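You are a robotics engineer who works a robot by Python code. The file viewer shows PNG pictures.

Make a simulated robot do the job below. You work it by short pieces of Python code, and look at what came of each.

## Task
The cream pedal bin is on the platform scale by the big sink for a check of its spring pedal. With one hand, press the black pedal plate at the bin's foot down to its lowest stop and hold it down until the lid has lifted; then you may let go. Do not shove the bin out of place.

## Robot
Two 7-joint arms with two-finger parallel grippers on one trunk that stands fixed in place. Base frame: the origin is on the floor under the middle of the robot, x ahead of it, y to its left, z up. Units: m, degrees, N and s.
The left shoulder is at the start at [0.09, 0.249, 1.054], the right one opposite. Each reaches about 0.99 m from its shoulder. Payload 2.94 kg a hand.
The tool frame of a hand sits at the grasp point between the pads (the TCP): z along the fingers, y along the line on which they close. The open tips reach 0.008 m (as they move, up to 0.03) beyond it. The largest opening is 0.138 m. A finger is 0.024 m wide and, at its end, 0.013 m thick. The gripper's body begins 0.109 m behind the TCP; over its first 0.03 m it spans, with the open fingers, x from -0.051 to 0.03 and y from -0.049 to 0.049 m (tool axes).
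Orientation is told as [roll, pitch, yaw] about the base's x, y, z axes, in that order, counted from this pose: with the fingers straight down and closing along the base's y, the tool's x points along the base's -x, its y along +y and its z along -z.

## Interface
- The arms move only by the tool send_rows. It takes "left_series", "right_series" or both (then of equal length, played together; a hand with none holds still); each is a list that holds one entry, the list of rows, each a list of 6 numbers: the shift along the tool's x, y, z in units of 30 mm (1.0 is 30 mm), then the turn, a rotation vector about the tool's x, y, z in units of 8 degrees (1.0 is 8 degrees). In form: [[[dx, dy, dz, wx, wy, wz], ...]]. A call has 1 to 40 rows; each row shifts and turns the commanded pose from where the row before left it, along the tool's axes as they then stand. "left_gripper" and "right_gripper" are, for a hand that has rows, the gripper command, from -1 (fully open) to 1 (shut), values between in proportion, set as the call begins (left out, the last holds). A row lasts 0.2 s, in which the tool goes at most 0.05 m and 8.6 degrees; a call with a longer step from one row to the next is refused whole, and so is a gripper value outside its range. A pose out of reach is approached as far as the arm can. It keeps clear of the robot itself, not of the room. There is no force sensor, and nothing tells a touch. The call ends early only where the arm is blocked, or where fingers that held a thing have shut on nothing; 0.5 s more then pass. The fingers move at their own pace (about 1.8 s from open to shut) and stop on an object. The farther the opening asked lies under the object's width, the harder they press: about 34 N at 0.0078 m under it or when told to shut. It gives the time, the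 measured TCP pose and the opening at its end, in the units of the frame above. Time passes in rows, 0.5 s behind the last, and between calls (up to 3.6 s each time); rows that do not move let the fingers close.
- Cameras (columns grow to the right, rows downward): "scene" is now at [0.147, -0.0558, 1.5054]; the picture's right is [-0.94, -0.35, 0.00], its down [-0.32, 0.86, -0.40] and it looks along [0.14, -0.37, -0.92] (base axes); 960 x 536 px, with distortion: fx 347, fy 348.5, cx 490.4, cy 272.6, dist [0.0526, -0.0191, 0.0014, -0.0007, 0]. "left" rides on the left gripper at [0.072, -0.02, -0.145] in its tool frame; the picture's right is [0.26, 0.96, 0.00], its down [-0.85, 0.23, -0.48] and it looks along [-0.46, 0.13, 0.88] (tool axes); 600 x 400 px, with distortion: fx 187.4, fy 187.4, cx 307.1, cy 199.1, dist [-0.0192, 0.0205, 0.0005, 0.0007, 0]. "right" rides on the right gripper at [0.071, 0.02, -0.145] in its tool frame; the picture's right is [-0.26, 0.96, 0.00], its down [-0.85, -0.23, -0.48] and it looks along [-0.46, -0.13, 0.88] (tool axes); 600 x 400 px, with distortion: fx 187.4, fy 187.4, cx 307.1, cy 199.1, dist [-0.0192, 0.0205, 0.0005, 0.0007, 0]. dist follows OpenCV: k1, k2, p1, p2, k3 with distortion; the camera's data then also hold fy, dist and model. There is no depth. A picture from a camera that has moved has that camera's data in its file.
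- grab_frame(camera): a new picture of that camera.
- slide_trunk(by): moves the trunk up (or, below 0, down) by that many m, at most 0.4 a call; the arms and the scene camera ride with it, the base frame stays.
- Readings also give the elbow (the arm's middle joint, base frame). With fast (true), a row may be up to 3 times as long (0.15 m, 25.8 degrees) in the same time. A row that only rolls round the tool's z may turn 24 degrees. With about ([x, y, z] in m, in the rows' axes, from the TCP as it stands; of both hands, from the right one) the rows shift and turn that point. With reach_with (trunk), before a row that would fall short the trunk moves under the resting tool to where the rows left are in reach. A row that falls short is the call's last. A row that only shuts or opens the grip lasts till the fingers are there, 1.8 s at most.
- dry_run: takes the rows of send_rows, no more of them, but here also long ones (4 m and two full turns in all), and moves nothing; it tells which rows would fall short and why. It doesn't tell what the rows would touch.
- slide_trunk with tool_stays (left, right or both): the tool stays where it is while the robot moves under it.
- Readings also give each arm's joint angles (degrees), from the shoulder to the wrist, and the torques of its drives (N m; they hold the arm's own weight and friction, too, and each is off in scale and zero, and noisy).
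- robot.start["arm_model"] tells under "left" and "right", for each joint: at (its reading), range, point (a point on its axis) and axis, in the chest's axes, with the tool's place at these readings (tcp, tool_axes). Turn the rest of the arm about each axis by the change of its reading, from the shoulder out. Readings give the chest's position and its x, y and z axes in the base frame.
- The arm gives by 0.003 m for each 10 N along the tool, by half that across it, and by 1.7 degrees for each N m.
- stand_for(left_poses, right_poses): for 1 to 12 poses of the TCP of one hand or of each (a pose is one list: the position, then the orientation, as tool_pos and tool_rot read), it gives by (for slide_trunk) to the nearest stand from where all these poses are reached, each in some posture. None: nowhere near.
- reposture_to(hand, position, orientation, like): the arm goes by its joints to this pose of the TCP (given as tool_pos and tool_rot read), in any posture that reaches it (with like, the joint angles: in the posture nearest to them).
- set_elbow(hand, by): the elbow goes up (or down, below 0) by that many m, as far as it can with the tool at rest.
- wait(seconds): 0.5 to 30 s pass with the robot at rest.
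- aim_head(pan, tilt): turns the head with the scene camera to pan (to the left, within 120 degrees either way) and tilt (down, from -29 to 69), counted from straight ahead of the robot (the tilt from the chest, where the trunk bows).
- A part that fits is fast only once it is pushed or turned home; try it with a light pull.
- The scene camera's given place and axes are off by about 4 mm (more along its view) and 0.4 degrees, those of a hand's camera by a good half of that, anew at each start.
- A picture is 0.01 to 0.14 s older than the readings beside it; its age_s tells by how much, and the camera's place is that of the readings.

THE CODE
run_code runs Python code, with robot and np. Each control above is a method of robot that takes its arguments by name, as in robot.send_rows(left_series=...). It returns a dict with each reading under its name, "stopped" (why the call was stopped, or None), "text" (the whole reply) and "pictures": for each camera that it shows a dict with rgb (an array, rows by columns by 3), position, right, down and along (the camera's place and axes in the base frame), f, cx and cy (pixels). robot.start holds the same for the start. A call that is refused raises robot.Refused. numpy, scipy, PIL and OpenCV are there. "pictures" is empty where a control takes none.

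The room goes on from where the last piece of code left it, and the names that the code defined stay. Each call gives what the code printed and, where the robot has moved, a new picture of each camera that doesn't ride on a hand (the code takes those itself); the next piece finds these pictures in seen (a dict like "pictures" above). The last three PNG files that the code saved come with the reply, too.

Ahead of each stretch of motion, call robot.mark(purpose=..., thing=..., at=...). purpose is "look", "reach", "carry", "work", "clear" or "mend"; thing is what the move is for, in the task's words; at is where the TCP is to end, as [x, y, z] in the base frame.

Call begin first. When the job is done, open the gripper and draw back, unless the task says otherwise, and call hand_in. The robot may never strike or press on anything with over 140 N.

Request:
begin()

```text
The code runs in /workdir/runs/start0.
t: 0.0
left_tool_pos: [0.3507, -0.0469, 0.4152]
left_tool_rot: [0.0, 0.0, 0.0]
left_finger_gap: 0.138
left_joint angles: [8.1, -5.2, -50.2, 91.1, -5.8, -93.4, 52.2]
left_joint torques: [9.76, -8.92, -0.72, 6.73, -1.28, -0.06, 0.01]
left_elbow: [0.0906, 0.1877, 0.6838]
right_tool_pos: [0.339, -0.382, 0.3646]
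right_tool_rot: [0.0, 0.0, 0.0]
right_finger_gap: 0.1379
right_joint angles: [-8.1, 23.8, -13.1, 102.8, 18.4, -78.7, 14.9]
right_joint torques: [3.46, 10.36, 4.21, 12.19, -0.96, 0.07, -0.08]
right_elbow: [-0.0029, -0.3954, 0.718]
trunk travel left (down, up): [-0.229, 0.505]
chest position: [0.0671, -0.0002, 1.0581]
chest axes: [[0.9825, 0.0004, -0.1862], [-0.0004, 1.0, 0.0003], [0.1862, -0.0002, 0.9825]]
head pan, tilt: [-69.8, 66.7]
at 0 s; pictures: scene
```

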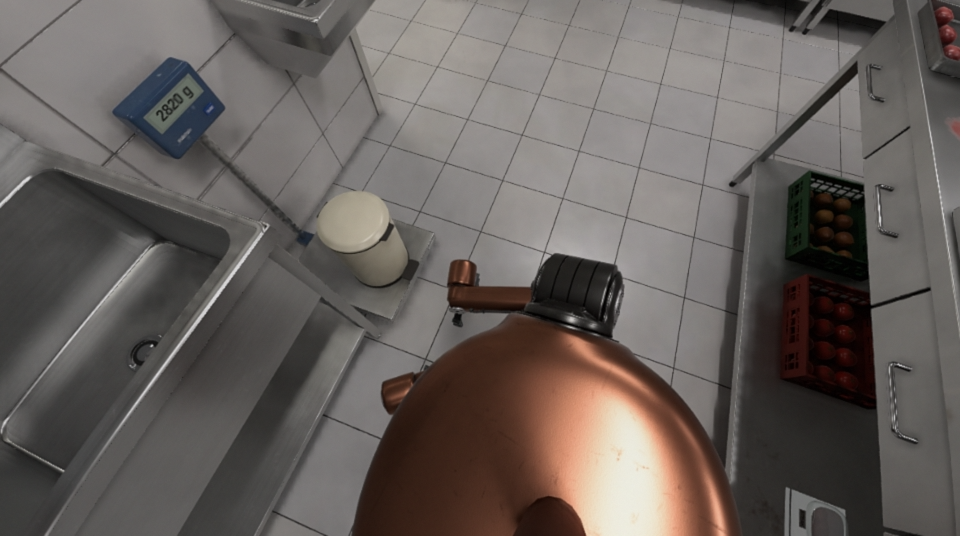

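```python
from PIL import Image
import cv2
s=robot.start
print(s.keys())
for k,v in s['pictures'].items():
    print(k,{a:(b if a!='rgb' else b.shape) for a,b in v.items()})
print(s['arm_model'])
sc=s['pictures']['scene']
Image.fromarray(sc['rgb']).crop((280,160,520,360)).resize((1200,1000),Image.BICUBIC).save('a.png')
r=robot.grab_frame(camera='right'); R0=r['pictures']['right']; print(r['text'])
Image.fromarray(R0['rgb']).resize((1200,800),Image.BICUBIC).save('b.png')
r=robot.grab_frame(camera='left'); L0=r['pictures']['left']
Image.fromarray(L0['rgb']).resize((1200,800),Image.BICUBIC).save('c.png')
print({a:b for a,b in R0.items() if a!='rgb'})
```

```text
dict_keys(['stopped', 'text', 't', 'left_tool_pos', 'left_tool_rot', 'left_finger_gap', 'left_joint angles', 'left_joint torques', 'left_elbow', 'right_tool_pos', 'right_tool_rot', 'right_finger_gap', 'right_joint angles', 'right_joint torques', 'right_elbow', 'trunk travel left (down, up)', 'chest position', 'chest axes', 'head pan, tilt', 'pictures', 'arm_model'])
scene {'position': array([ 0.147 , -0.0558,  1.5054]), 'right': array([-9.383e-01, -3.458e-01,  1.000e-04]), 'down': array([-0.3175,  0.8617, -0.3959]), 'along': array([ 0.1368, -0.3715, -0.9183]), 'f': 347.0, 'cx': 490.4, 'cy': 272.6, 'fy': 348.5, 'dist': array([ 0.0526, -0.0191,  0.0014, -0.0007,  0.    ]), 'model': 'radial', 'age_s': 0.02, 'rgb': (536, 960, 3)}
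right {'position': array([ 0.2677, -0.3629,  0.5096]), 'right': array([ 2.600e-01,  9.656e-01, -6.000e-04]), 'down': array([ 0.8497, -0.2286,  0.4751]), 'along': array([ 0.4586, -0.1241, -0.88  ]), 'f': 187.4, 'cx': 307.1, 'cy': 199.1, 'fy': 187.4, 'dist': array([-0.0192,  0.0205,  0.0005,  0.0007,  0.    ]), 'model': 'radial', 'age_s': 0.029, 'rgb': (400, 600, 3)}
left {'position': array([ 0.2788, -0.0673,  0.5607]), 'right': array([-0.262 ,  0.9651,  0.001 ]), 'down': array([0.8488, 0.23  , 0.4761]), 'along': array([ 0.4593,  0.1256, -0.8794]), 'f': 187.4, 'cx': 307.1, 'cy': 199.1, 'fy': 187.4, 'dist': array([-0.0192,  0.0205,  0.0005,  0.0007,  0.    ]), 'model': 'radial', 'age_s': 0.046, 'rgb': (400, 600, 3)}
{'left': {'at': [8.11, -5.18, -50.19, 91.09, -5.78, -93.38, 52.24], 'range': [[-66.0, 170.0], [-23.0, 147.0], [-147.0, 147.0], [2.0, 144.0], [-164.0, 164.0], [-115.0, 115.0], [-172.0, 172.0]], 'point': [[0.0198, 0.1752, 0.0001], [0.0229, 0.2491, 0.0003], [0.0375, 0.2386, -0.1106], [0.0905, 0.1891, -0.3644], [0.1603, 0.0984, -0.3766], [0.3498, -0.0469, -0.3266], [0.36, -0.0469, -0.3806]], 'axis': [[0.0, -0.9554, -0.2953], [0.99, -0.0417, 0.135], [-0.1307, 0.0932, 0.987], [-0.7949, -0.6048, -0.0481], [-0.5899, 0.789, -0.1718], [-0.7766, -0.6126, -0.147], [-0.1861, 0.0002, 0.9825]], 'slides': [False, False, False, False, False, False, False], 'tcp': [0.3976, -0.0469, -0.5791], 'tool_axes': [[-0.9825, -0.0004, -0.1861], [-0.0003, 1.0, -0.0003], [0.1861, -0.0002, -0.9825]]}, 'right': {'at': [-8.11, 23.84, -13.13, 102.8, 18.45, -78.7, 14.87], 'range': [[-66.0, 170.0], [-23.0, 147.0], [-147.0, 147.0], [2.0, 144.0], [-164.0, 164.0], [-115.0, 115.0], [-172.0, 172.0]], 'point': [[0.0197, -0.1747, 0.0002], [0.0167, -0.2485, 0.0004], [0.0009, -0.2936, -0.1013], [-0.0053, -0.3935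, -0.3456], [0.1041, -0.3769, -0.3769], [0.3481, -0.381, -0.3776], [0.3583, -0.381, -0.4317]], 'axis': [[-0.0001, -0.9553, 0.2958], [-0.99, 0.0418, 0.1345], [-0.1399, -0.4014, -0.9052], [0.2407, -0.9005, 0.3621], [0.9676, 0.252, -0.0166], [0.2525, -0.9664, 0.0486], [0.1859, -0.0009, -0.9826]], 'slides': [False, False, False, False, False, False, False], 'tcp': [0.3958, -0.3812, -0.6302], 'tool_axes': [[-0.9826, -0.0005, -0.1859], [-0.0004, 1.0, -0.001], [0.1859, -0.0009, -0.9826]]}}
taken
{'position': array([ 0.2677, -0.3629,  0.5096]), 'right': array([ 2.600e-01,  9.656e-01, -6.000e-04]), 'down': array([ 0.8497, -0.2286,  0.4751]), 'along': array([ 0.4586, -0.1241, -0.88  ]), 'f': 187.4, 'cx': 307.1, 'cy': 199.1, 'fy': 187.4, 'dist': array([-0.0192,  0.0205,  0.0005,  0.0007,  0.    ]), 'model': 'radial', 'age_s': 0.029}
at 0 s; pictures: a.png, b.png, c.png
```

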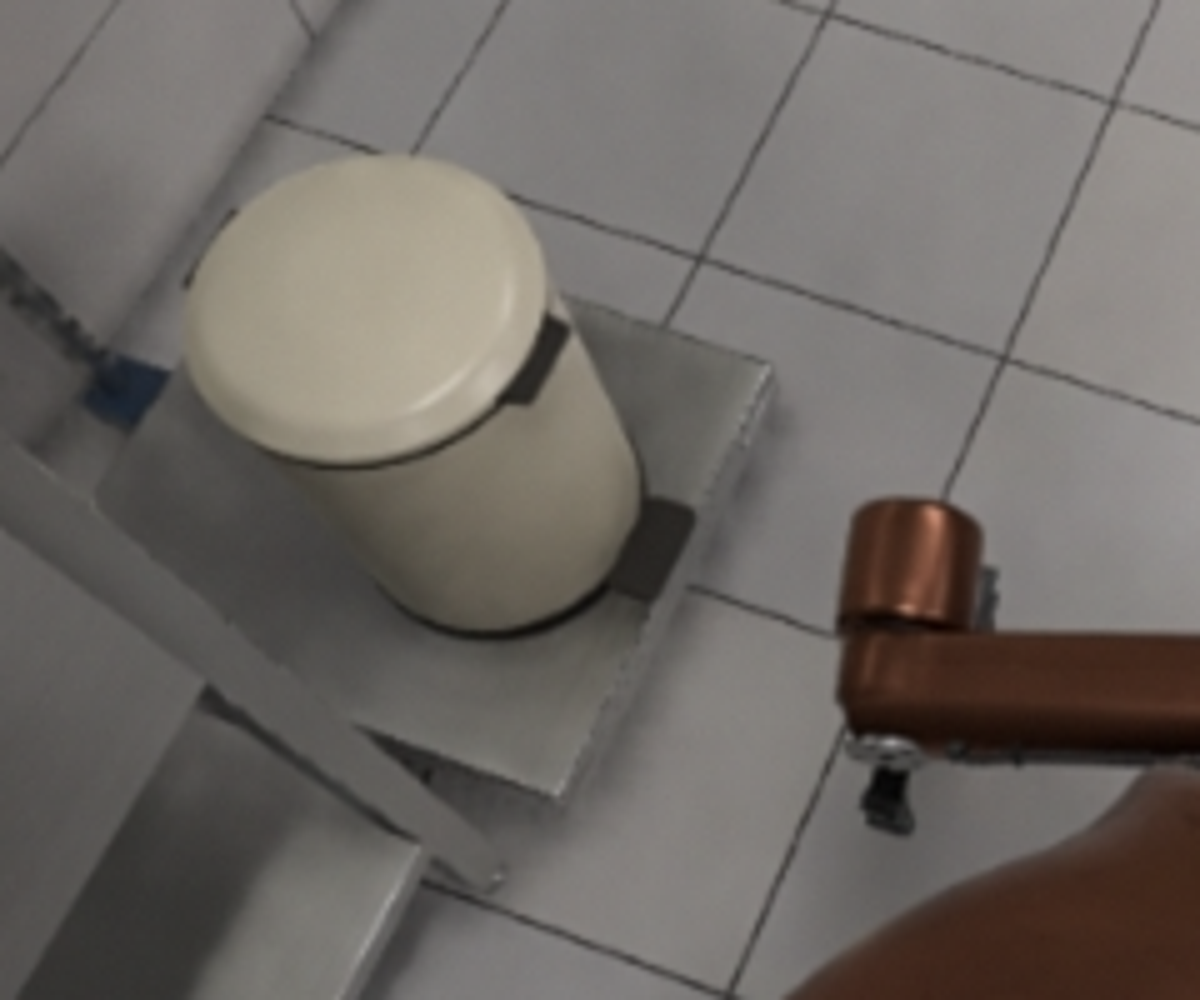

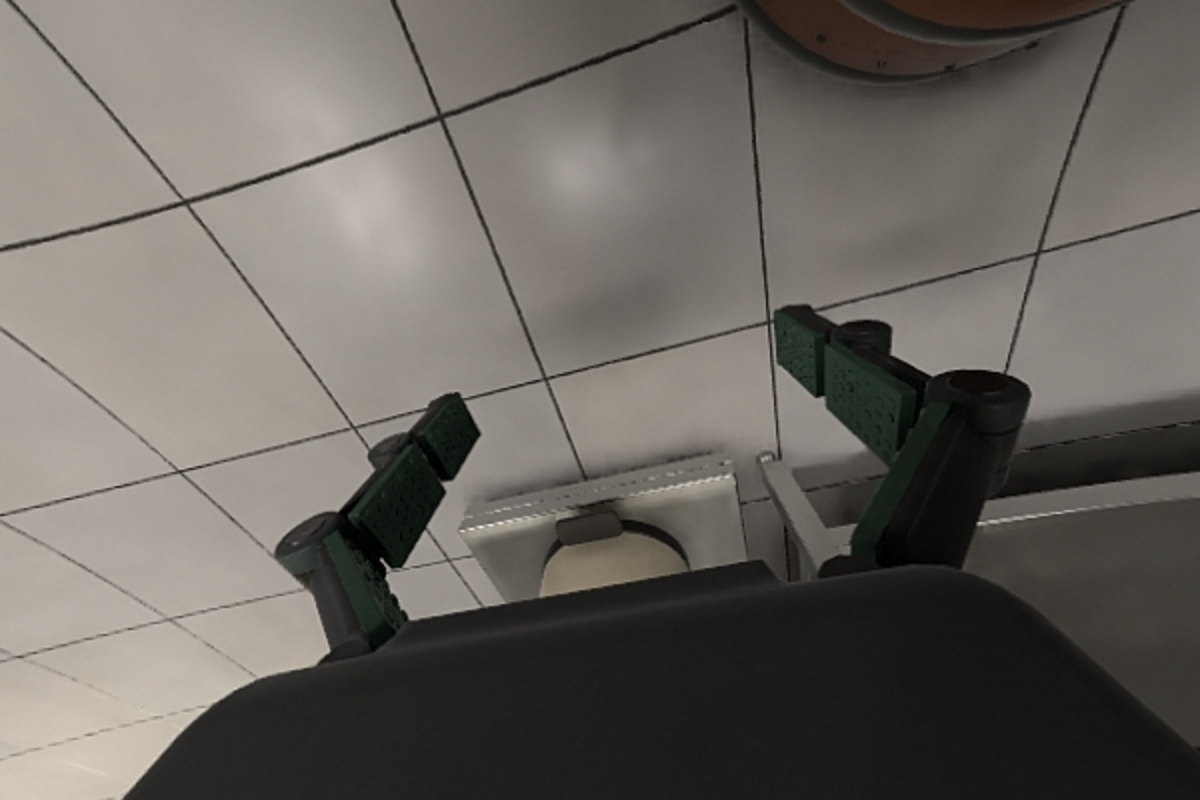

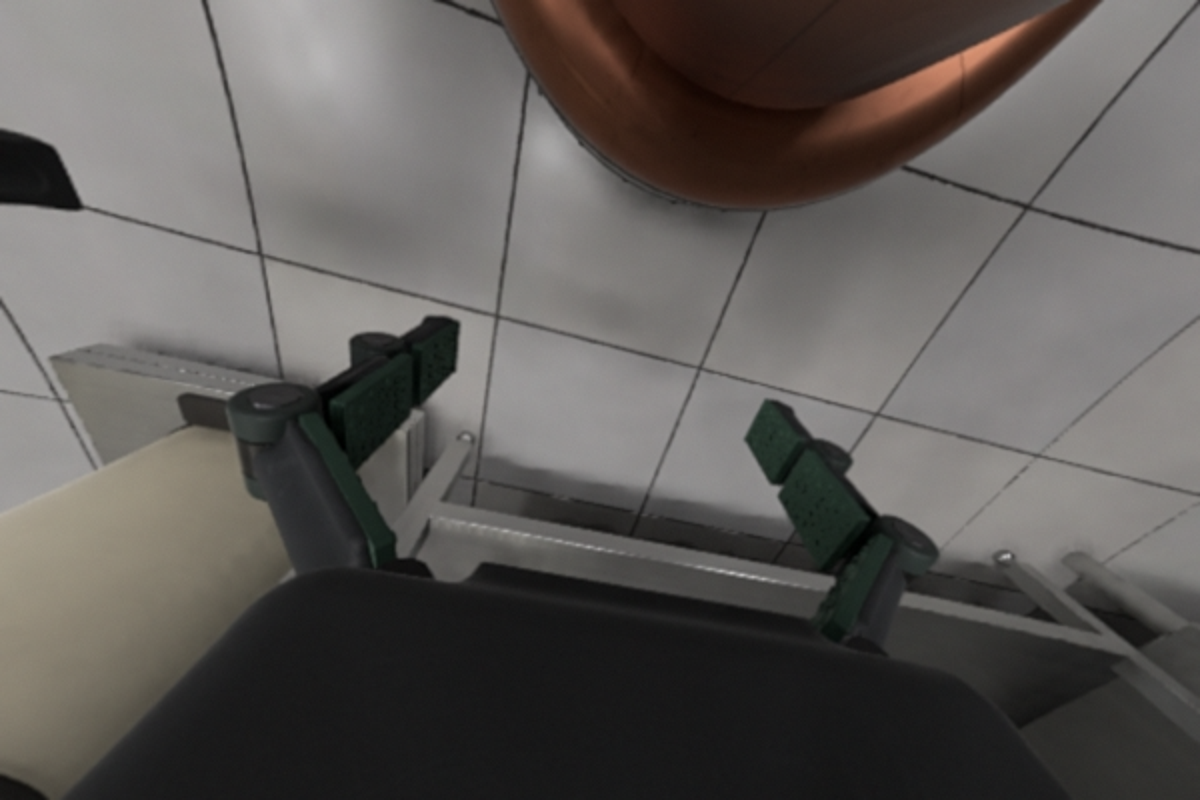

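```python
def ray(c,u,v):
    K=np.array([[c['f'],0,c['cx']],[0,c.get('fy',c['f']),c['cy']],[0,0,1]])
    p=cv2.undistortPoints(np.array([[[u,v]]],float),K,np.array(c['dist'],float))[0,0]
    d=p[0]*c['right']+p[1]*c['down']+c['along']
    return np.array(c['position']),d/np.linalg.norm(d)
def proj(c,P):
    P=np.atleast_2d(np.array(P,float))-c['position']
    Q=np.stack([P@c['right'],P@c['down'],P@c['along']],1)
    K=np.array([[c['f'],0,c['cx']],[0,c.get('fy',c['f']),c['cy']],[0,0,1]])
    return cv2.projectPoints(Q,np.zeros(3),np.zeros(3),K,np.array(c['dist'],float))[0][:,0]
def tri(*obs):
    A=np.zeros((3,3));b=np.zeros(3);rs=[ray(*o) for o in obs]
    for o,d in rs:
        M=np.eye(3)-np.outer(d,d);A+=M;b+=M@o
    P=np.linalg.solve(A,b)
    return P,[round(float(np.linalg.norm(np.cross(P-o,d))),4) for o,d in rs]
def onz(c,u,v,z):
    o,d=ray(c,u,v);return o+d*(z-o[2])/d[2]
def zoom(c,box,k,name,gain=1.0,pts=None):
    im=np.clip(c['rgb'].astype(float)*gain,0,255).astype(np.uint8)
    im=np.array(Image.fromarray(im).crop(box).resize(((box[2]-box[0])*k,(box[3]-box[1])*k),Image.BICUBIC))
    if pts is not None:
        for u,v in proj(c,pts):
            cv2.circle(im,(int(round((u+.5-box[0])*k)),int(round((v+.5-box[1])*k))),3,(255,0,0),-1)
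    Image.fromarray(im).save(name)
zoom(sc,(370,210,450,290),12,'a.png',1.5)
zoom(R0,(255,235,355,305),12,'b.png',1.5)
zoom(L0,(60,170,160,240),12,'c.png',1.5)
```

```text
at 0 s; pictures: a.png, b.png, c.png
```

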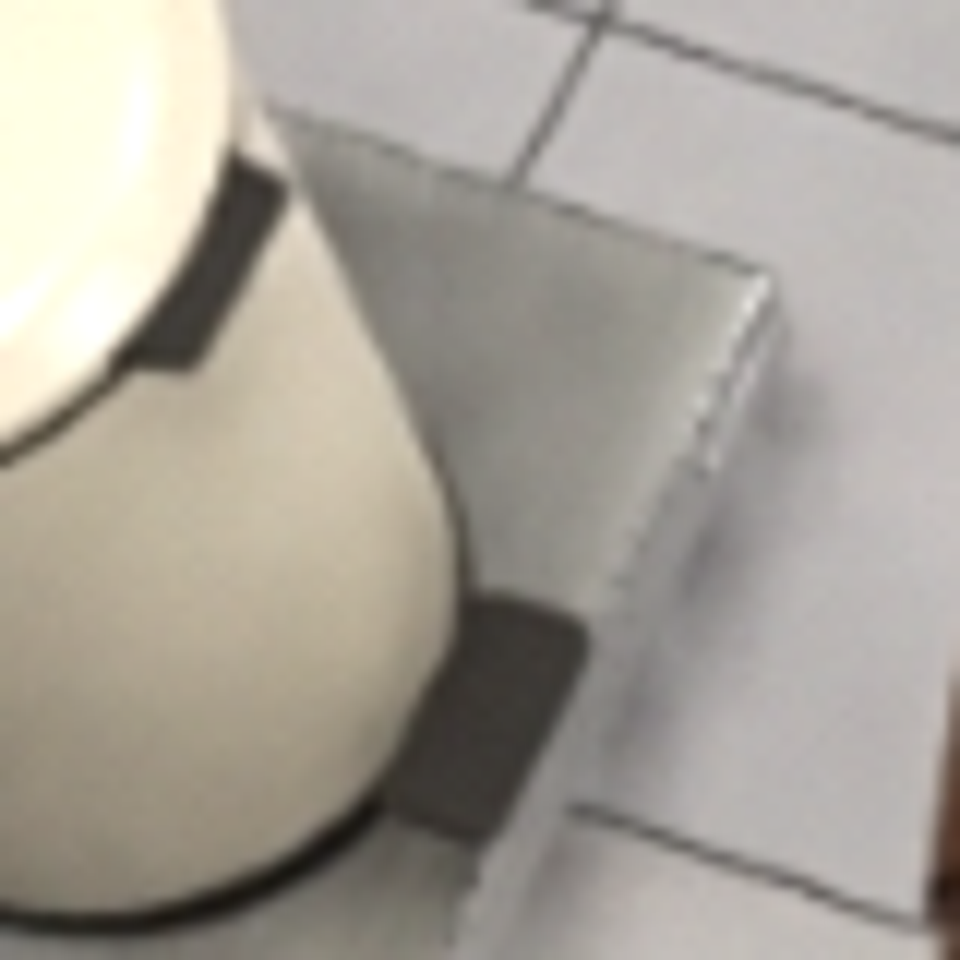

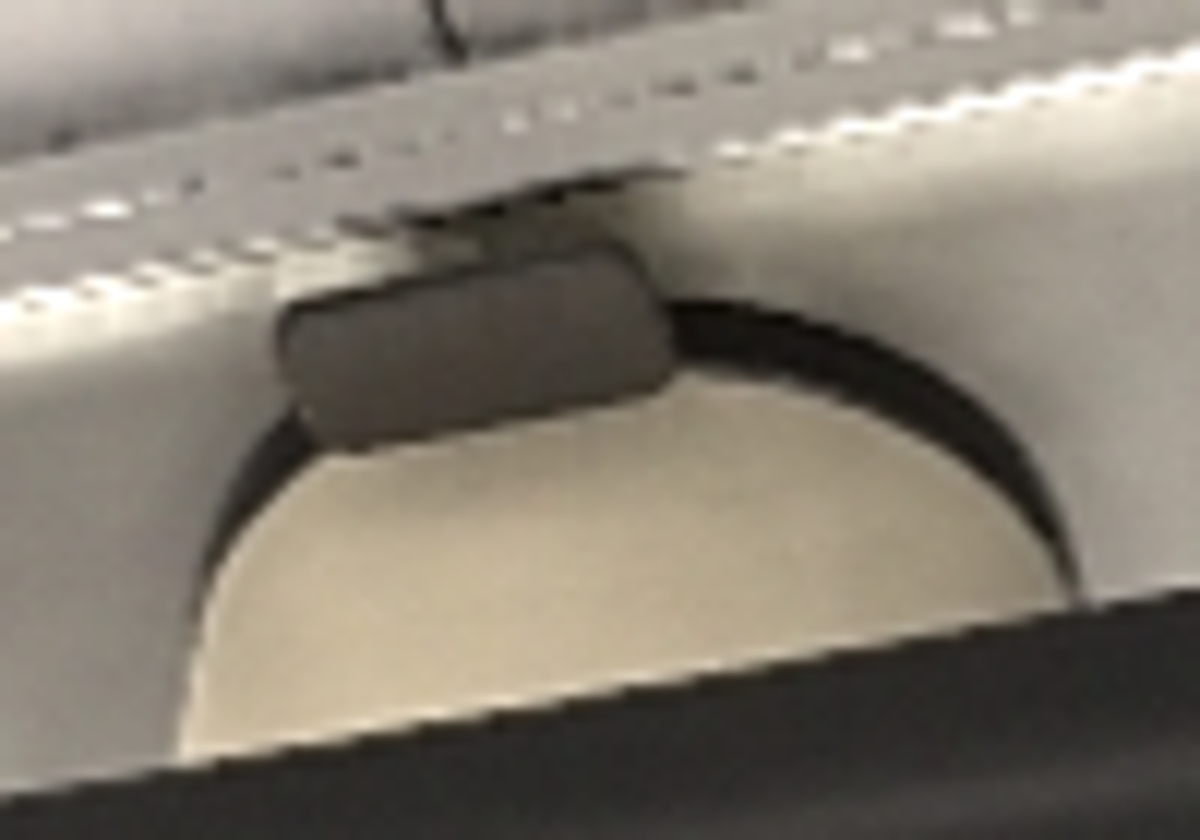

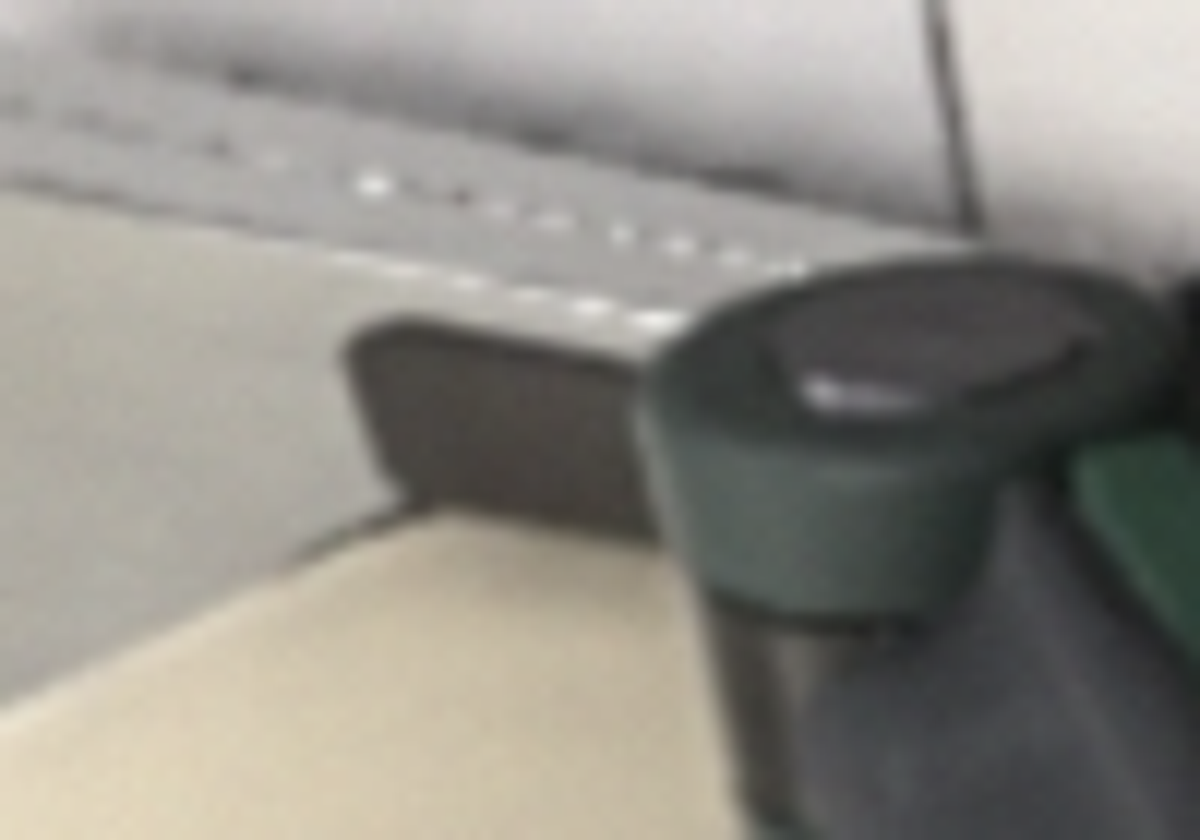

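```python
def Z(c,box,k): return lambda x,y:(c,box[0]+x/k-.5,box[1]+y/k-.5)
a=Z(sc,(370,210),12);b=Z(R0,(255,235),12);c=Z(L0,(60,170),12)
print('outer -y',tri(a(597,622),b(268,312),c(335,318)))
print('outer +y',tri(a(486,848),b(625,240)))
print('inner -y',tri(a(478,582),b(315,462),c(400,508)))
print('inner +y',tri(a(372,805),b(690,382)))
a5=Z(sc,(280,160),5);b2=Z(R0,(0,0),2);c2=Z(L0,(0,0),2)
print('plat -y',tri(a5(770,364),b2(461,530),c2(50,359)))
print('plat +y',tri(a5(556,797),b2(735,475),c2(412,417)))
print('foot',tri(a5(490,880),b2(766,458),c2(466,438)))
print('tile',onz(*b2(545,378),0),onz(*c2(261,254),0),onz(*b2(769,321),0),onz(*c2(497,317),0))
print('tile sc',onz(*a5(1005,359),0),onz(*a5(699,260),0),onz(*a5(731,996),0))
for z in (.38,.42,.46,.5):
    print(z,'tab',onz(*a(290,187),z),onz(*a(195,372),z),'lid', onz(*a5(186,330),z), onz(*a5(549,300),z),onz(*a5(395,155),z),onz(*a5(345,465),z), 'hinge',onz(*a5(210,248),z))
for p in [(375,582),(420,620),(480,640),(540,630),(600,598),(647,490),(640,460)]:
    print(onz(*a5(*p),0.07))
```

```text
outer -y (array([ 0.66052518, -0.56471882,  0.1098097 ]), [0.009, 0.0071, 0.0082])
outer +y (array([ 0.6802808 , -0.47594957,  0.07950712]), [0.0001, 0.0001])
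inner -y (array([ 0.71112197, -0.56650984,  0.11026962]), [0.0077, 0.0042, 0.0061])
inner +y (array([ 0.72121545, -0.47111061,  0.09286046]), [0.0018, 0.0018])
plat -y (array([ 0.67726137, -0.74134571,  0.06793383]), [0.0087, 0.006, 0.0069])
plat +y (array([ 0.67312032, -0.29119588,  0.06026197]), [0.0133, 0.0079, 0.017])
foot (array([ 0.72383527, -0.22004342, -0.00634425]), [0.0083, 0.009, 0.0082])
tile [ 0.4709771  -0.52712133  0.        ] [ 0.47775086 -0.52842102  0.        ] [ 0.46935427 -0.19595228  0.        ] [ 0.48122152 -0.1985278   0.        ]
tile sc [ 0.49452007 -0.85692228  0.        ] [ 8.27519197e-01 -8.56351419e-01 -2.22044605e-16] [ 0.49200986 -0.19789662  0.        ]
0.38 tab [ 0.71997075 -0.56688504  0.38      ] [ 0.71786837 -0.49837198  0.38      ] lid [ 0.98304215 -0.46668522  0.38      ] [ 0.74598477 -0.58296455  0.38      ] [ 0.91582126 -0.6590395   0.38      ] [ 0.81966588 -0.40867068  0.38      ] hinge [ 1.00384374 -0.53509088  0.38      ]
0.42 tab [ 0.6996057  -0.54871959  0.42      ] [ 0.69757804 -0.48264168  0.42      ] lid [ 0.95332677 -0.45208116  0.42      ] [ 0.7246951  -0.56422759  0.42      ] [ 0.88849511 -0.63759861  0.42      ] [ 0.79575737 -0.39612863  0.42      ] hinge [ 0.97338902 -0.51805549  0.42      ]
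0.46 tab [ 0.67924065 -0.53055414  0.46      ] [ 0.67728771 -0.46691138  0.46      ] lid [ 0.92361139 -0.4374771   0.46      ] [ 0.70340544 -0.54549062  0.46      ] [ 0.86116896 -0.61615772  0.46      ] [ 0.77184886 -0.38358657  0.46      ] hinge [ 0.94293429 -0.50102009  0.46      ]
0.5 tab [ 0.65887559 -0.51238868  0.5       ] [ 0.65699739 -0.45118108  0.5       ] lid [ 0.89389601 -0.42287304  0.5       ] [ 0.68211577 -0.52675365  0.5       ] [ 0.83384281 -0.59471683  0.5       ] [ 0.74794035 -0.37104452  0.5       ] hinge [ 0.91247956 -0.48398469  0.5       ]
[ 0.92282383 -0.41275627  0.07      ]
[ 0.86826394 -0.39419889  0.07      ]
[ 0.81026132 -0.39540573  0.07      ]
[ 0.76547365 -0.42179271  0.07      ]
[ 0.72963471 -0.46729232  0.07      ]
[ 0.7366374  -0.57797157  0.07      ]
[ 0.75586137 -0.60345588  0.07      ]
at 0 s; pictures: none, as the robot has not moved
```

```python
from scipy.spatial.transform import Rotation as Rot
from scipy.optimize import least_squares
for pitch in (-20,-25,-30,-35,-40,-45):
  for yaw in (0,-15):
    r=robot.stand_for(right_poses=[[0.665,-0.52,0.17,0,pitch,yaw],[0.68,-0.52,0.06,0,pitch,yaw]])
    print(pitch,yaw,r['text'])
zoom(sc,(300,140,560,420),4,'a.png',1.3)
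zoom(sc,(100,40,240,170),7,'b.png',1.3)
```

```text
-20 0 by: None
-20 -15 by: None
-25 0 by: None
-25 -15 by: None
-30 0 by: None
-30 -15 by: None
-35 0 by: None
-35 -15 by: None
-40 0 by: None
-40 -15 by: None
-45 0 by: None
-45 -15 by: None
at 0 s; pictures: scene, a.png, b.png
```

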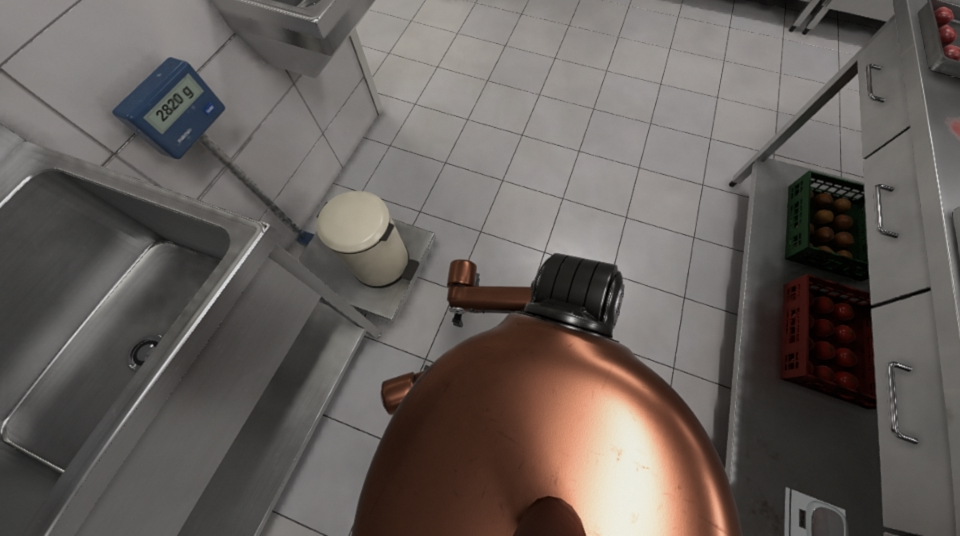

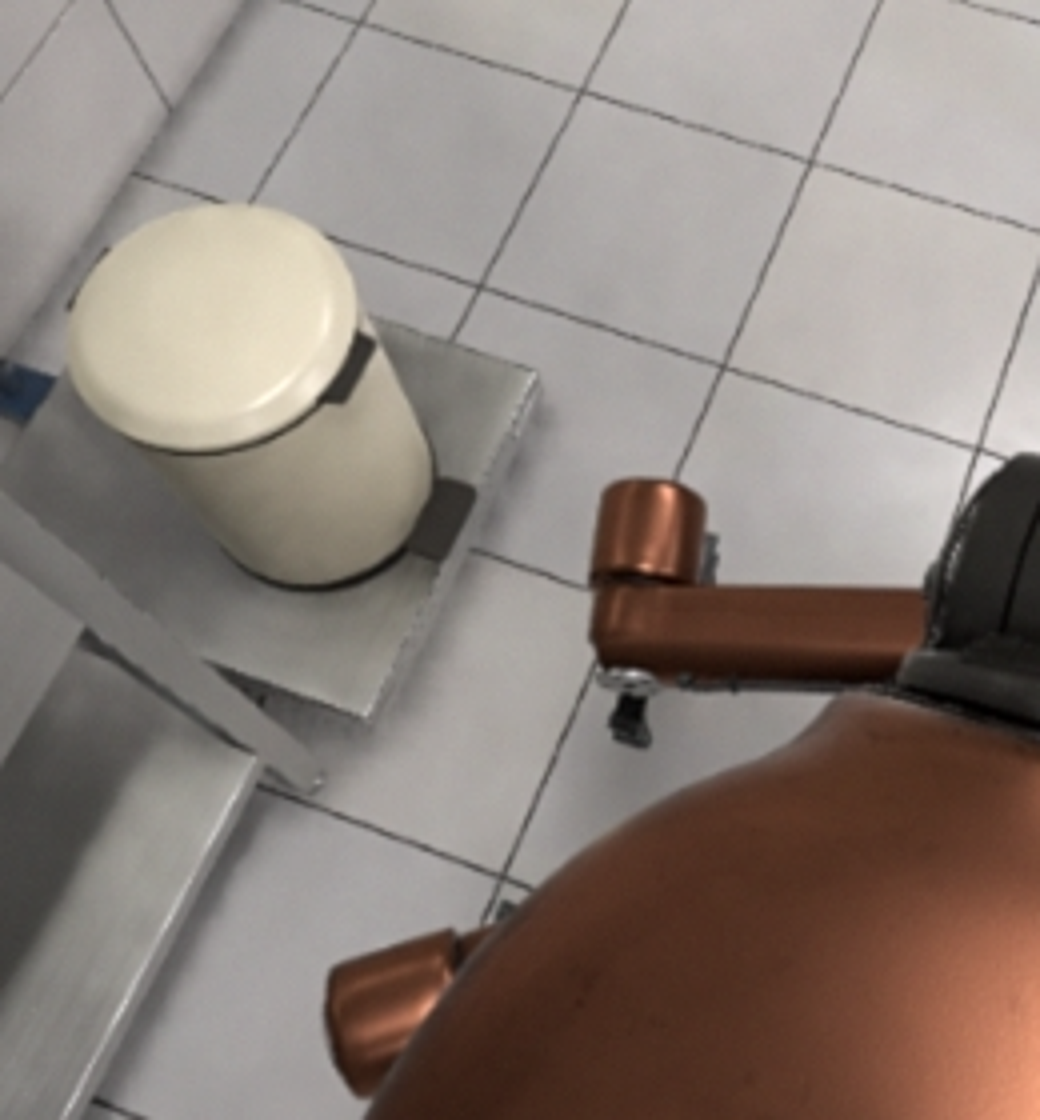

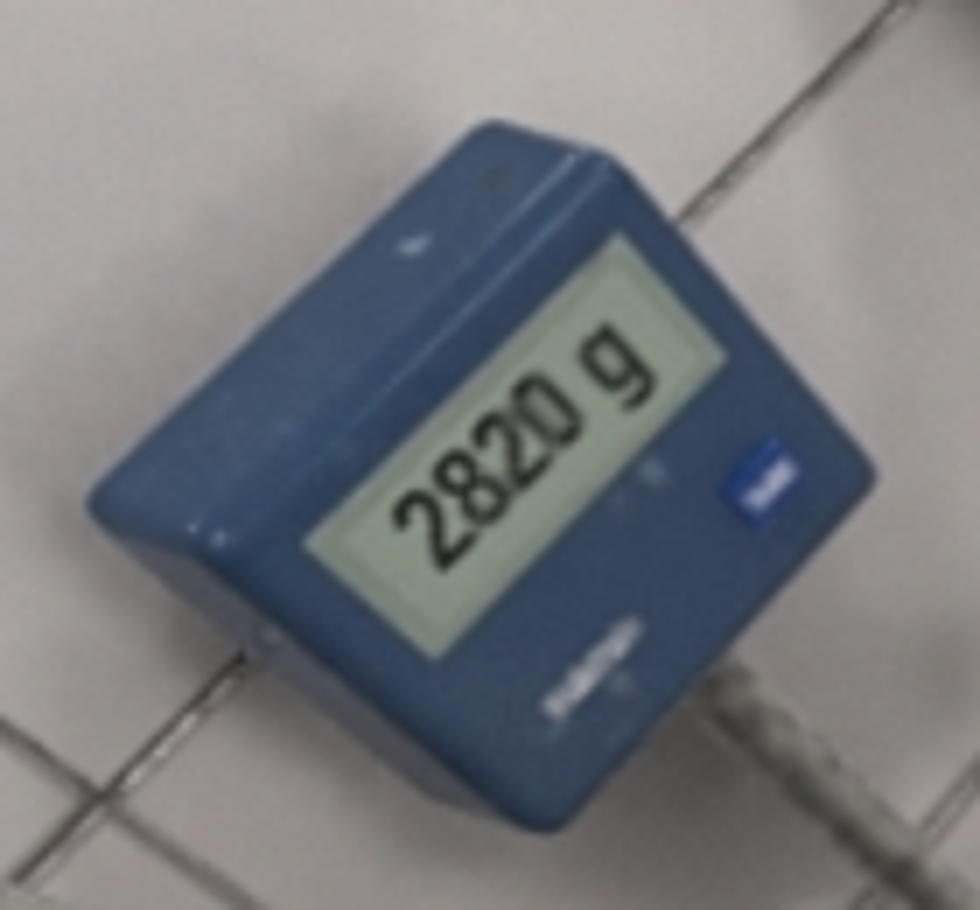

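```python
for z in (0.20,0.15,0.12,0.10,0.085,0.07):
  out=[]
  for pitch,yaw in ((-20,0),(-30,0),(-30,-25),(-40,-25),(-50,-25)):
    r=robot.stand_for(right_poses=[[0.665,-0.515,z,0,pitch,yaw]])
    out.append(r['by'])
  print(z,out)
print(r)
```

```text
0.2 [-0.2, -0.2, -0.2, -0.2, -0.2]
0.15 [-0.2, -0.2, -0.2, -0.2, -0.2]
0.12 [-0.2, -0.2, -0.2, -0.2, -0.2]
0.1 [None, -0.2, -0.2, -0.2, -0.2]
0.085 [None, None, -0.2, -0.2, None]
0.07 [None, None, None, None, None]
{'stopped': None, 'text': 'by: None', 'by': None, 'pictures': {}}
at 0 s; pictures: scene
```

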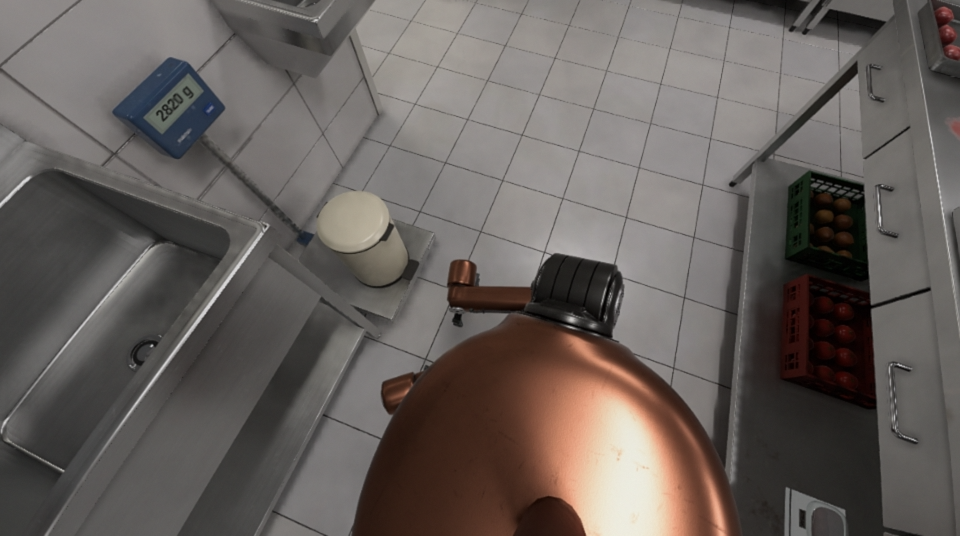

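```python
robot.mark(purpose="reach",thing="black pedal plate",at=[0.339,-0.382,0.14])
r=robot.slide_trunk(by=-0.225)
print(r['text'])
R1=robot.grab_frame(camera='right')['pictures']['right']
L1=robot.grab_frame(camera='left')['pictures']['left']
S1=robot.grab_frame(camera='scene')['pictures']['scene']
zoom(R1,(0,0,600,400),2,'b.png',1.2);zoom(L1,(0,0,600,400),2,'c.png',1.2)
last=r
```

```text
t: 2.1
left_tool_pos: [0.3501, -0.0469, 0.2981]
left_tool_rot: [0.0, 0.0, 0.0]
left_finger_gap: 0.138
left_joint angles: [9.6, -4.2, -51.4, 95.8, -10.5, -93.6, 53.1]
left_joint torques: [6.86, -9.01, -0.82, 6.51, -1.16, 0.11, 0.03]
left_elbow: [0.095, 0.1925, 0.5647]
left hand out of reach, approached as far as the arm can: row 1 (row 1: the arm would meet the robot's body; short by 0.108 m and 0.0 degrees)
right_tool_pos: [0.3386, -0.3807, 0.2483]
right_tool_rot: [0.0, 0.1, -0.1]
right_finger_gap: 0.1379
right_joint angles: [-7.7, 24.1, -11.3, 107.8, 17.2, -76.6, 15.3]
right_joint torques: [0.69, 9.38, 3.74, 11.57, -1.0, 0.12, -0.11]
right_elbow: [0.0018, -0.3982, 0.615]
trunk travel left (down, up): [-0.112, 0.622]
chest position: [0.1157, -0.0006, 0.9403]
chest axes: [[0.947, 0.0001, -0.3213], [0.0, 1.0, 0.0003], [0.3213, -0.0003, 0.947]]
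head pan, tilt: [-69.8, 66.7]
at 2 s; pictures: scene, b.png, c.png
```

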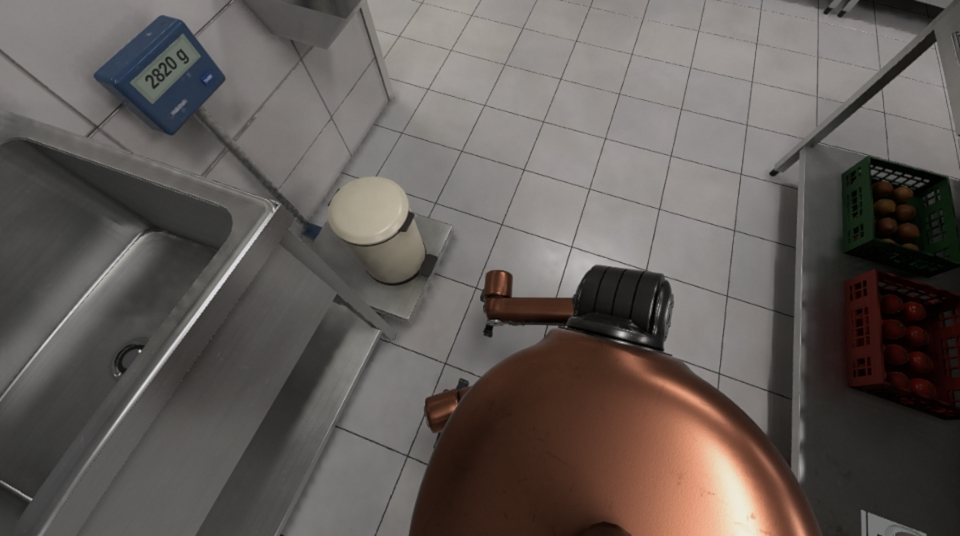

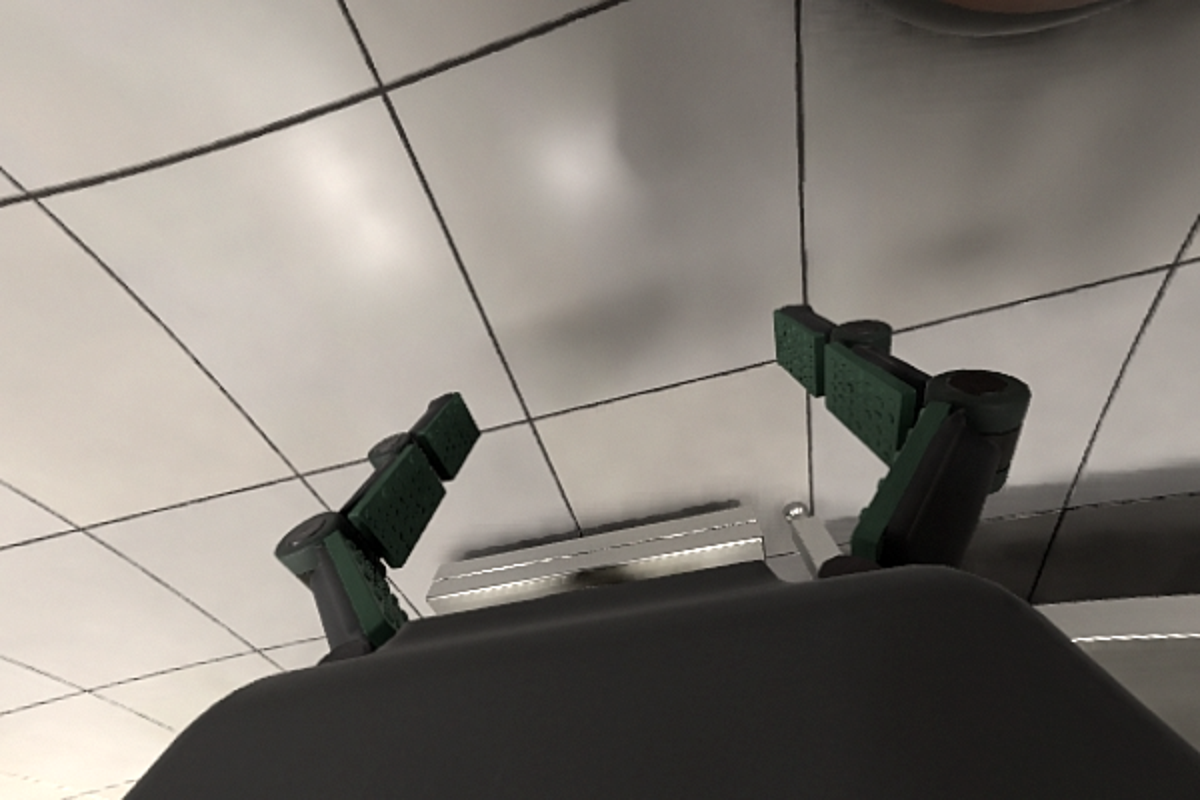

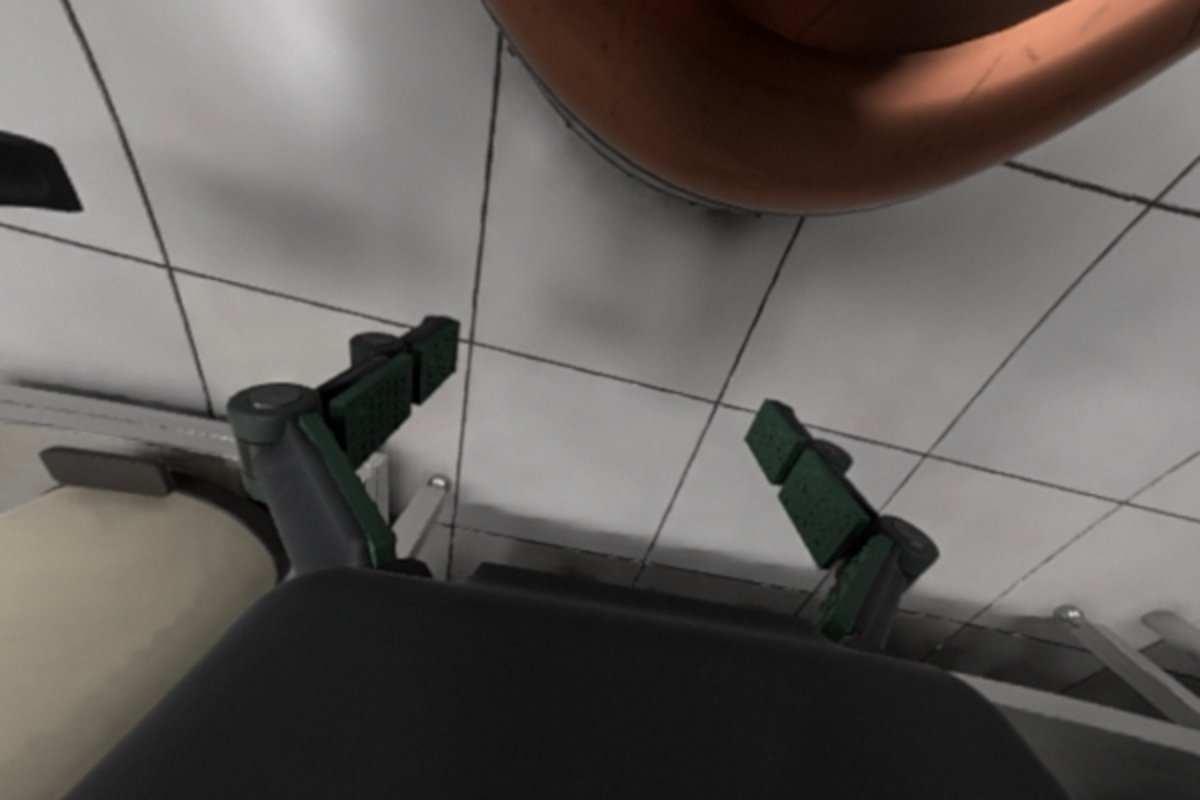

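```python
RB=np.diag([-1.,1,-1])
def Rm(rpy): return Rot.from_euler('xyz',rpy,degrees=True).as_matrix()@RB
def rows_to(p0,R_0,p1,R_1,n,ease=True):
    p0=np.array(p0,float);p1=np.array(p1,float)
    rv=Rot.from_matrix(R_0.T@R_1).as_rotvec()
    rows=[];pp=p0;Rp=R_0
    for i in range(1,n+1):
        t=i/n; t=(3*t*t-2*t**3) if ease else t
        p=p0+(p1-p0)*t;R=R_0@Rot.from_rotvec(rv*t).as_matrix()
        rows.append([float(x) for x in list(Rp.T@(p-pp)/0.03)+list(np.degrees(Rot.from_matrix(Rp.T@R).as_rotvec())/8)])
        pp=p;Rp=R
    return rows
ORI=[0,-32,-15]
rr=rows_to(last['right_tool_pos'],Rm(last['right_tool_rot']),[0.60,-0.495,0.285],Rm(ORI),12)
ll=rows_to(last['left_tool_pos'],Rm(last['left_tool_rot']),[0.43,0.06,0.30],Rm(last['left_tool_rot']),12)
print(robot.dry_run(left_series=[ll],right_series=[rr])['text'])
for z in (0.12,0.10,0.09,0.08,0.07,0.06):
    print(z,robot.stand_for(right_poses=[[0.672,-0.515,z]+ORI],left_poses=[[0.43,0.06,0.19,0,0,0]])['text'])
zoom(L1,(0,190,150,290),8,'c.png',1.5)
zoom(S1,(310,165,470,325),6,'a.png',1.3)
```

```text
every row is in reach
0.12 by: -0.1
0.1 by: -0.1
0.09 by: -0.1
0.08 by: -0.1
0.07 by: -0.1
0.06 by: None
at 2 s; pictures: scene, c.png, a.png
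```

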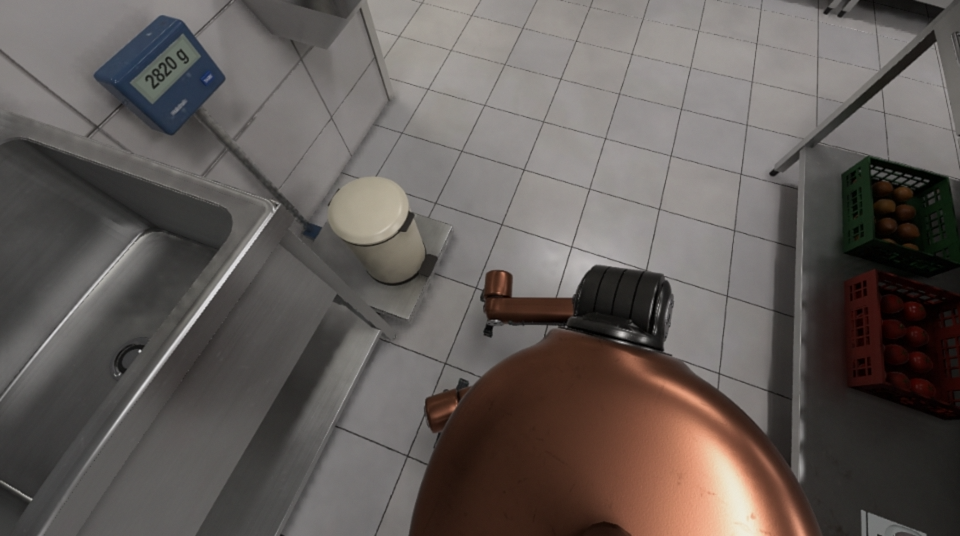

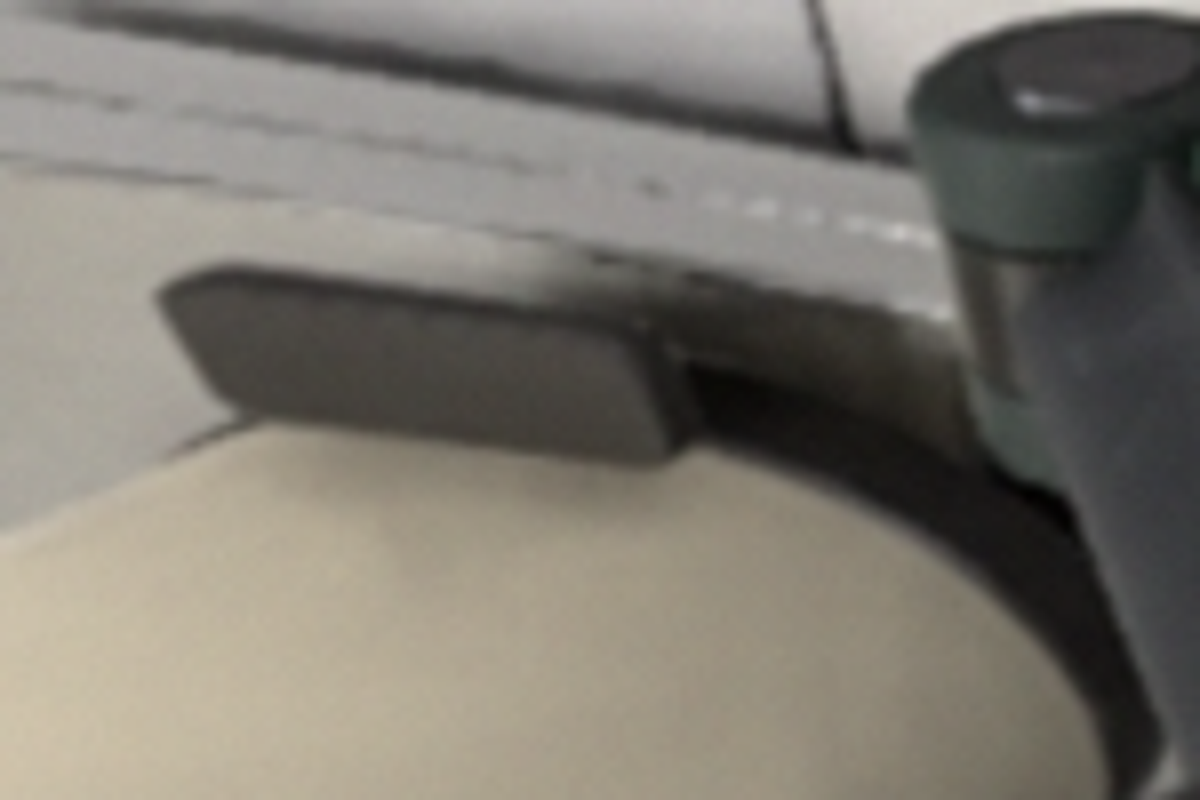

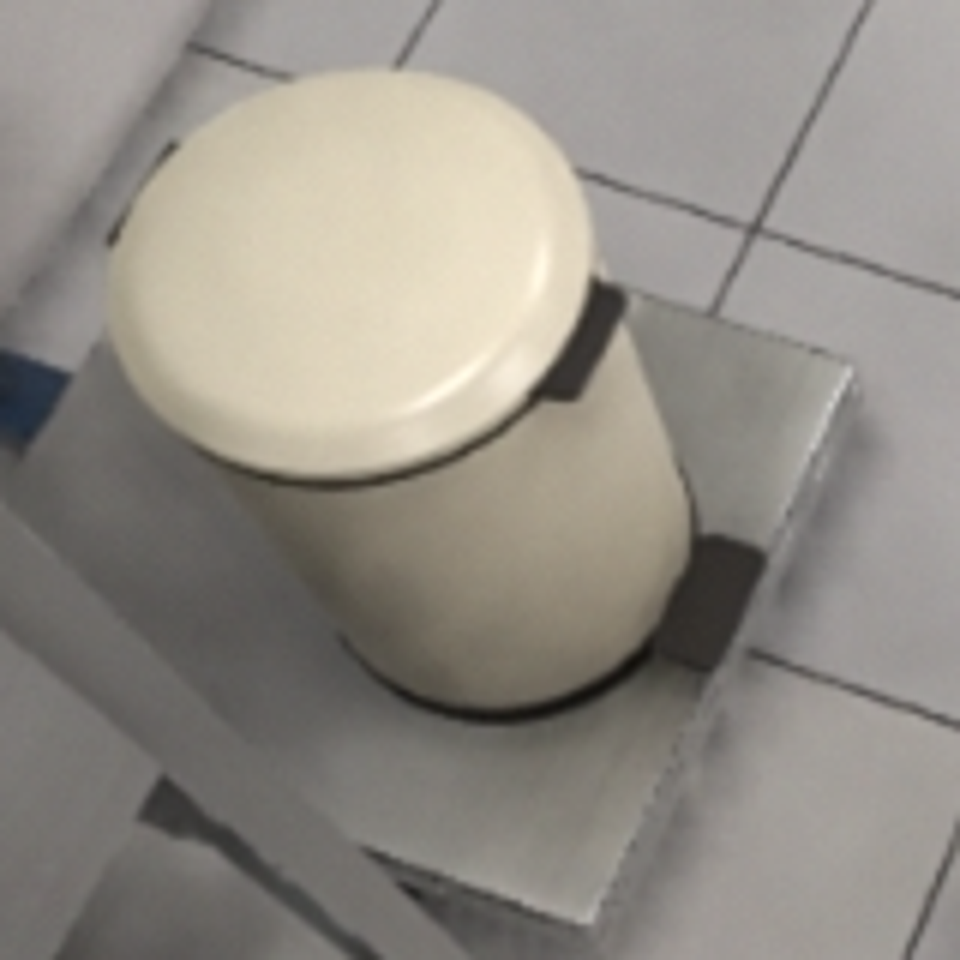

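```python
robot.mark(purpose="reach",thing="black pedal plate",at=[0.60,-0.495,0.177])
r=robot.send_rows(left_series=[ll],right_series=[rr],right_gripper=1)
print(r['text'])
R2=robot.grab_frame(camera='right')['pictures']['right']
if r['stopped'] is None:
    r=robot.slide_trunk(by=-0.108)
    print(r['text'])
R3=robot.grab_frame(camera='right')['pictures']['right']
L3=robot.grab_frame(camera='left')['pictures']['left']
S3=robot.grab_frame(camera='scene')['pictures']['scene']
zoom(R2,(0,0,600,400),2,'a.png',1.2);zoom(R3,(0,0,600,400),2,'b.png',1.2);zoom(L3,(0,0,600,400),2,'c.png',1.2)
last=r
```

```text
t: 4.9
left_tool_pos: [0.4286, 0.0601, 0.2984]
left_tool_rot: [0.0, 0.1, 0.0]
left_finger_gap: 0.138
left_joint angles: [14.2, 3.6, -38.4, 100.7, -1.0, -95.0, 42.6]
left_joint torques: [11.02, -4.93, 0.14, 6.81, -1.31, -0.08, 0.04]
left_elbow: [0.1302, 0.2457, 0.5592]
right_tool_pos: [0.6008, -0.4957, 0.285]
right_tool_rot: [0.0, -32.1, -14.9]
right_finger_gap: 0.0002
right_joint angles: [11.5, 22.6, 1.0, 86.0, 11.0, -48.4, 20.9]
right_joint torques: [9.3, 14.72, 5.15, 12.54, -1.24, 0.87, -0.09]
right_elbow: [0.1333, -0.3879, 0.5852]
left joints allow a turn about the tool's z of: [320.0, -30.0]
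right joints allow a turn about the tool's z of: [280.0, -350.0]
trunk travel left (down, up): [-0.112, 0.622]
chest position: [0.1158, -0.0005, 0.9402]
chest axes: [[0.9469, 0.0001, -0.3215], [0.0, 1.0, 0.0002], [0.3215, -0.0002, 0.9469]]
head pan, tilt: [-69.8, 66.7]
t: 6.9
left_tool_pos: [0.4308, 0.0592, 0.1922]
left_tool_rot: [0.2, 0.3, 0.1]
left_finger_gap: 0.138
left_joint angles: [16.4, 4.9, -39.6, 106.5, -5.1, -95.3, 43.9]
left_joint torques: [5.46, -4.73, -0.91, 7.19, -1.3, 0.04, 0.08]
left_elbow: [0.1394, 0.2543, 0.4503]
right_tool_pos: [0.6006, -0.4951, 0.177]
right_tool_rot: [-0.2, -32.0, -14.7]
right_finger_gap: 0.0002
right_joint angles: [12.1, 22.4, 4.4, 93.8, 10.6, -48.5, 20.9]
right_joint torques: [5.32, 13.89, 5.0, 12.67, -1.21, 0.88, -0.11]
right_elbow: [0.1304, -0.3901, 0.4781]
trunk travel left (down, up): [-0.004, 0.73]
chest position: [0.1676, -0.0002, 0.8341]
chest axes: [[0.8837, 0.0001, -0.468], [0.0, 1.0, 0.0003], [0.468, -0.0002, 0.8837]]
head pan, tilt: [-69.8, 66.7]
at 7 s; pictures: scene, a.png, b.png, c.png
```

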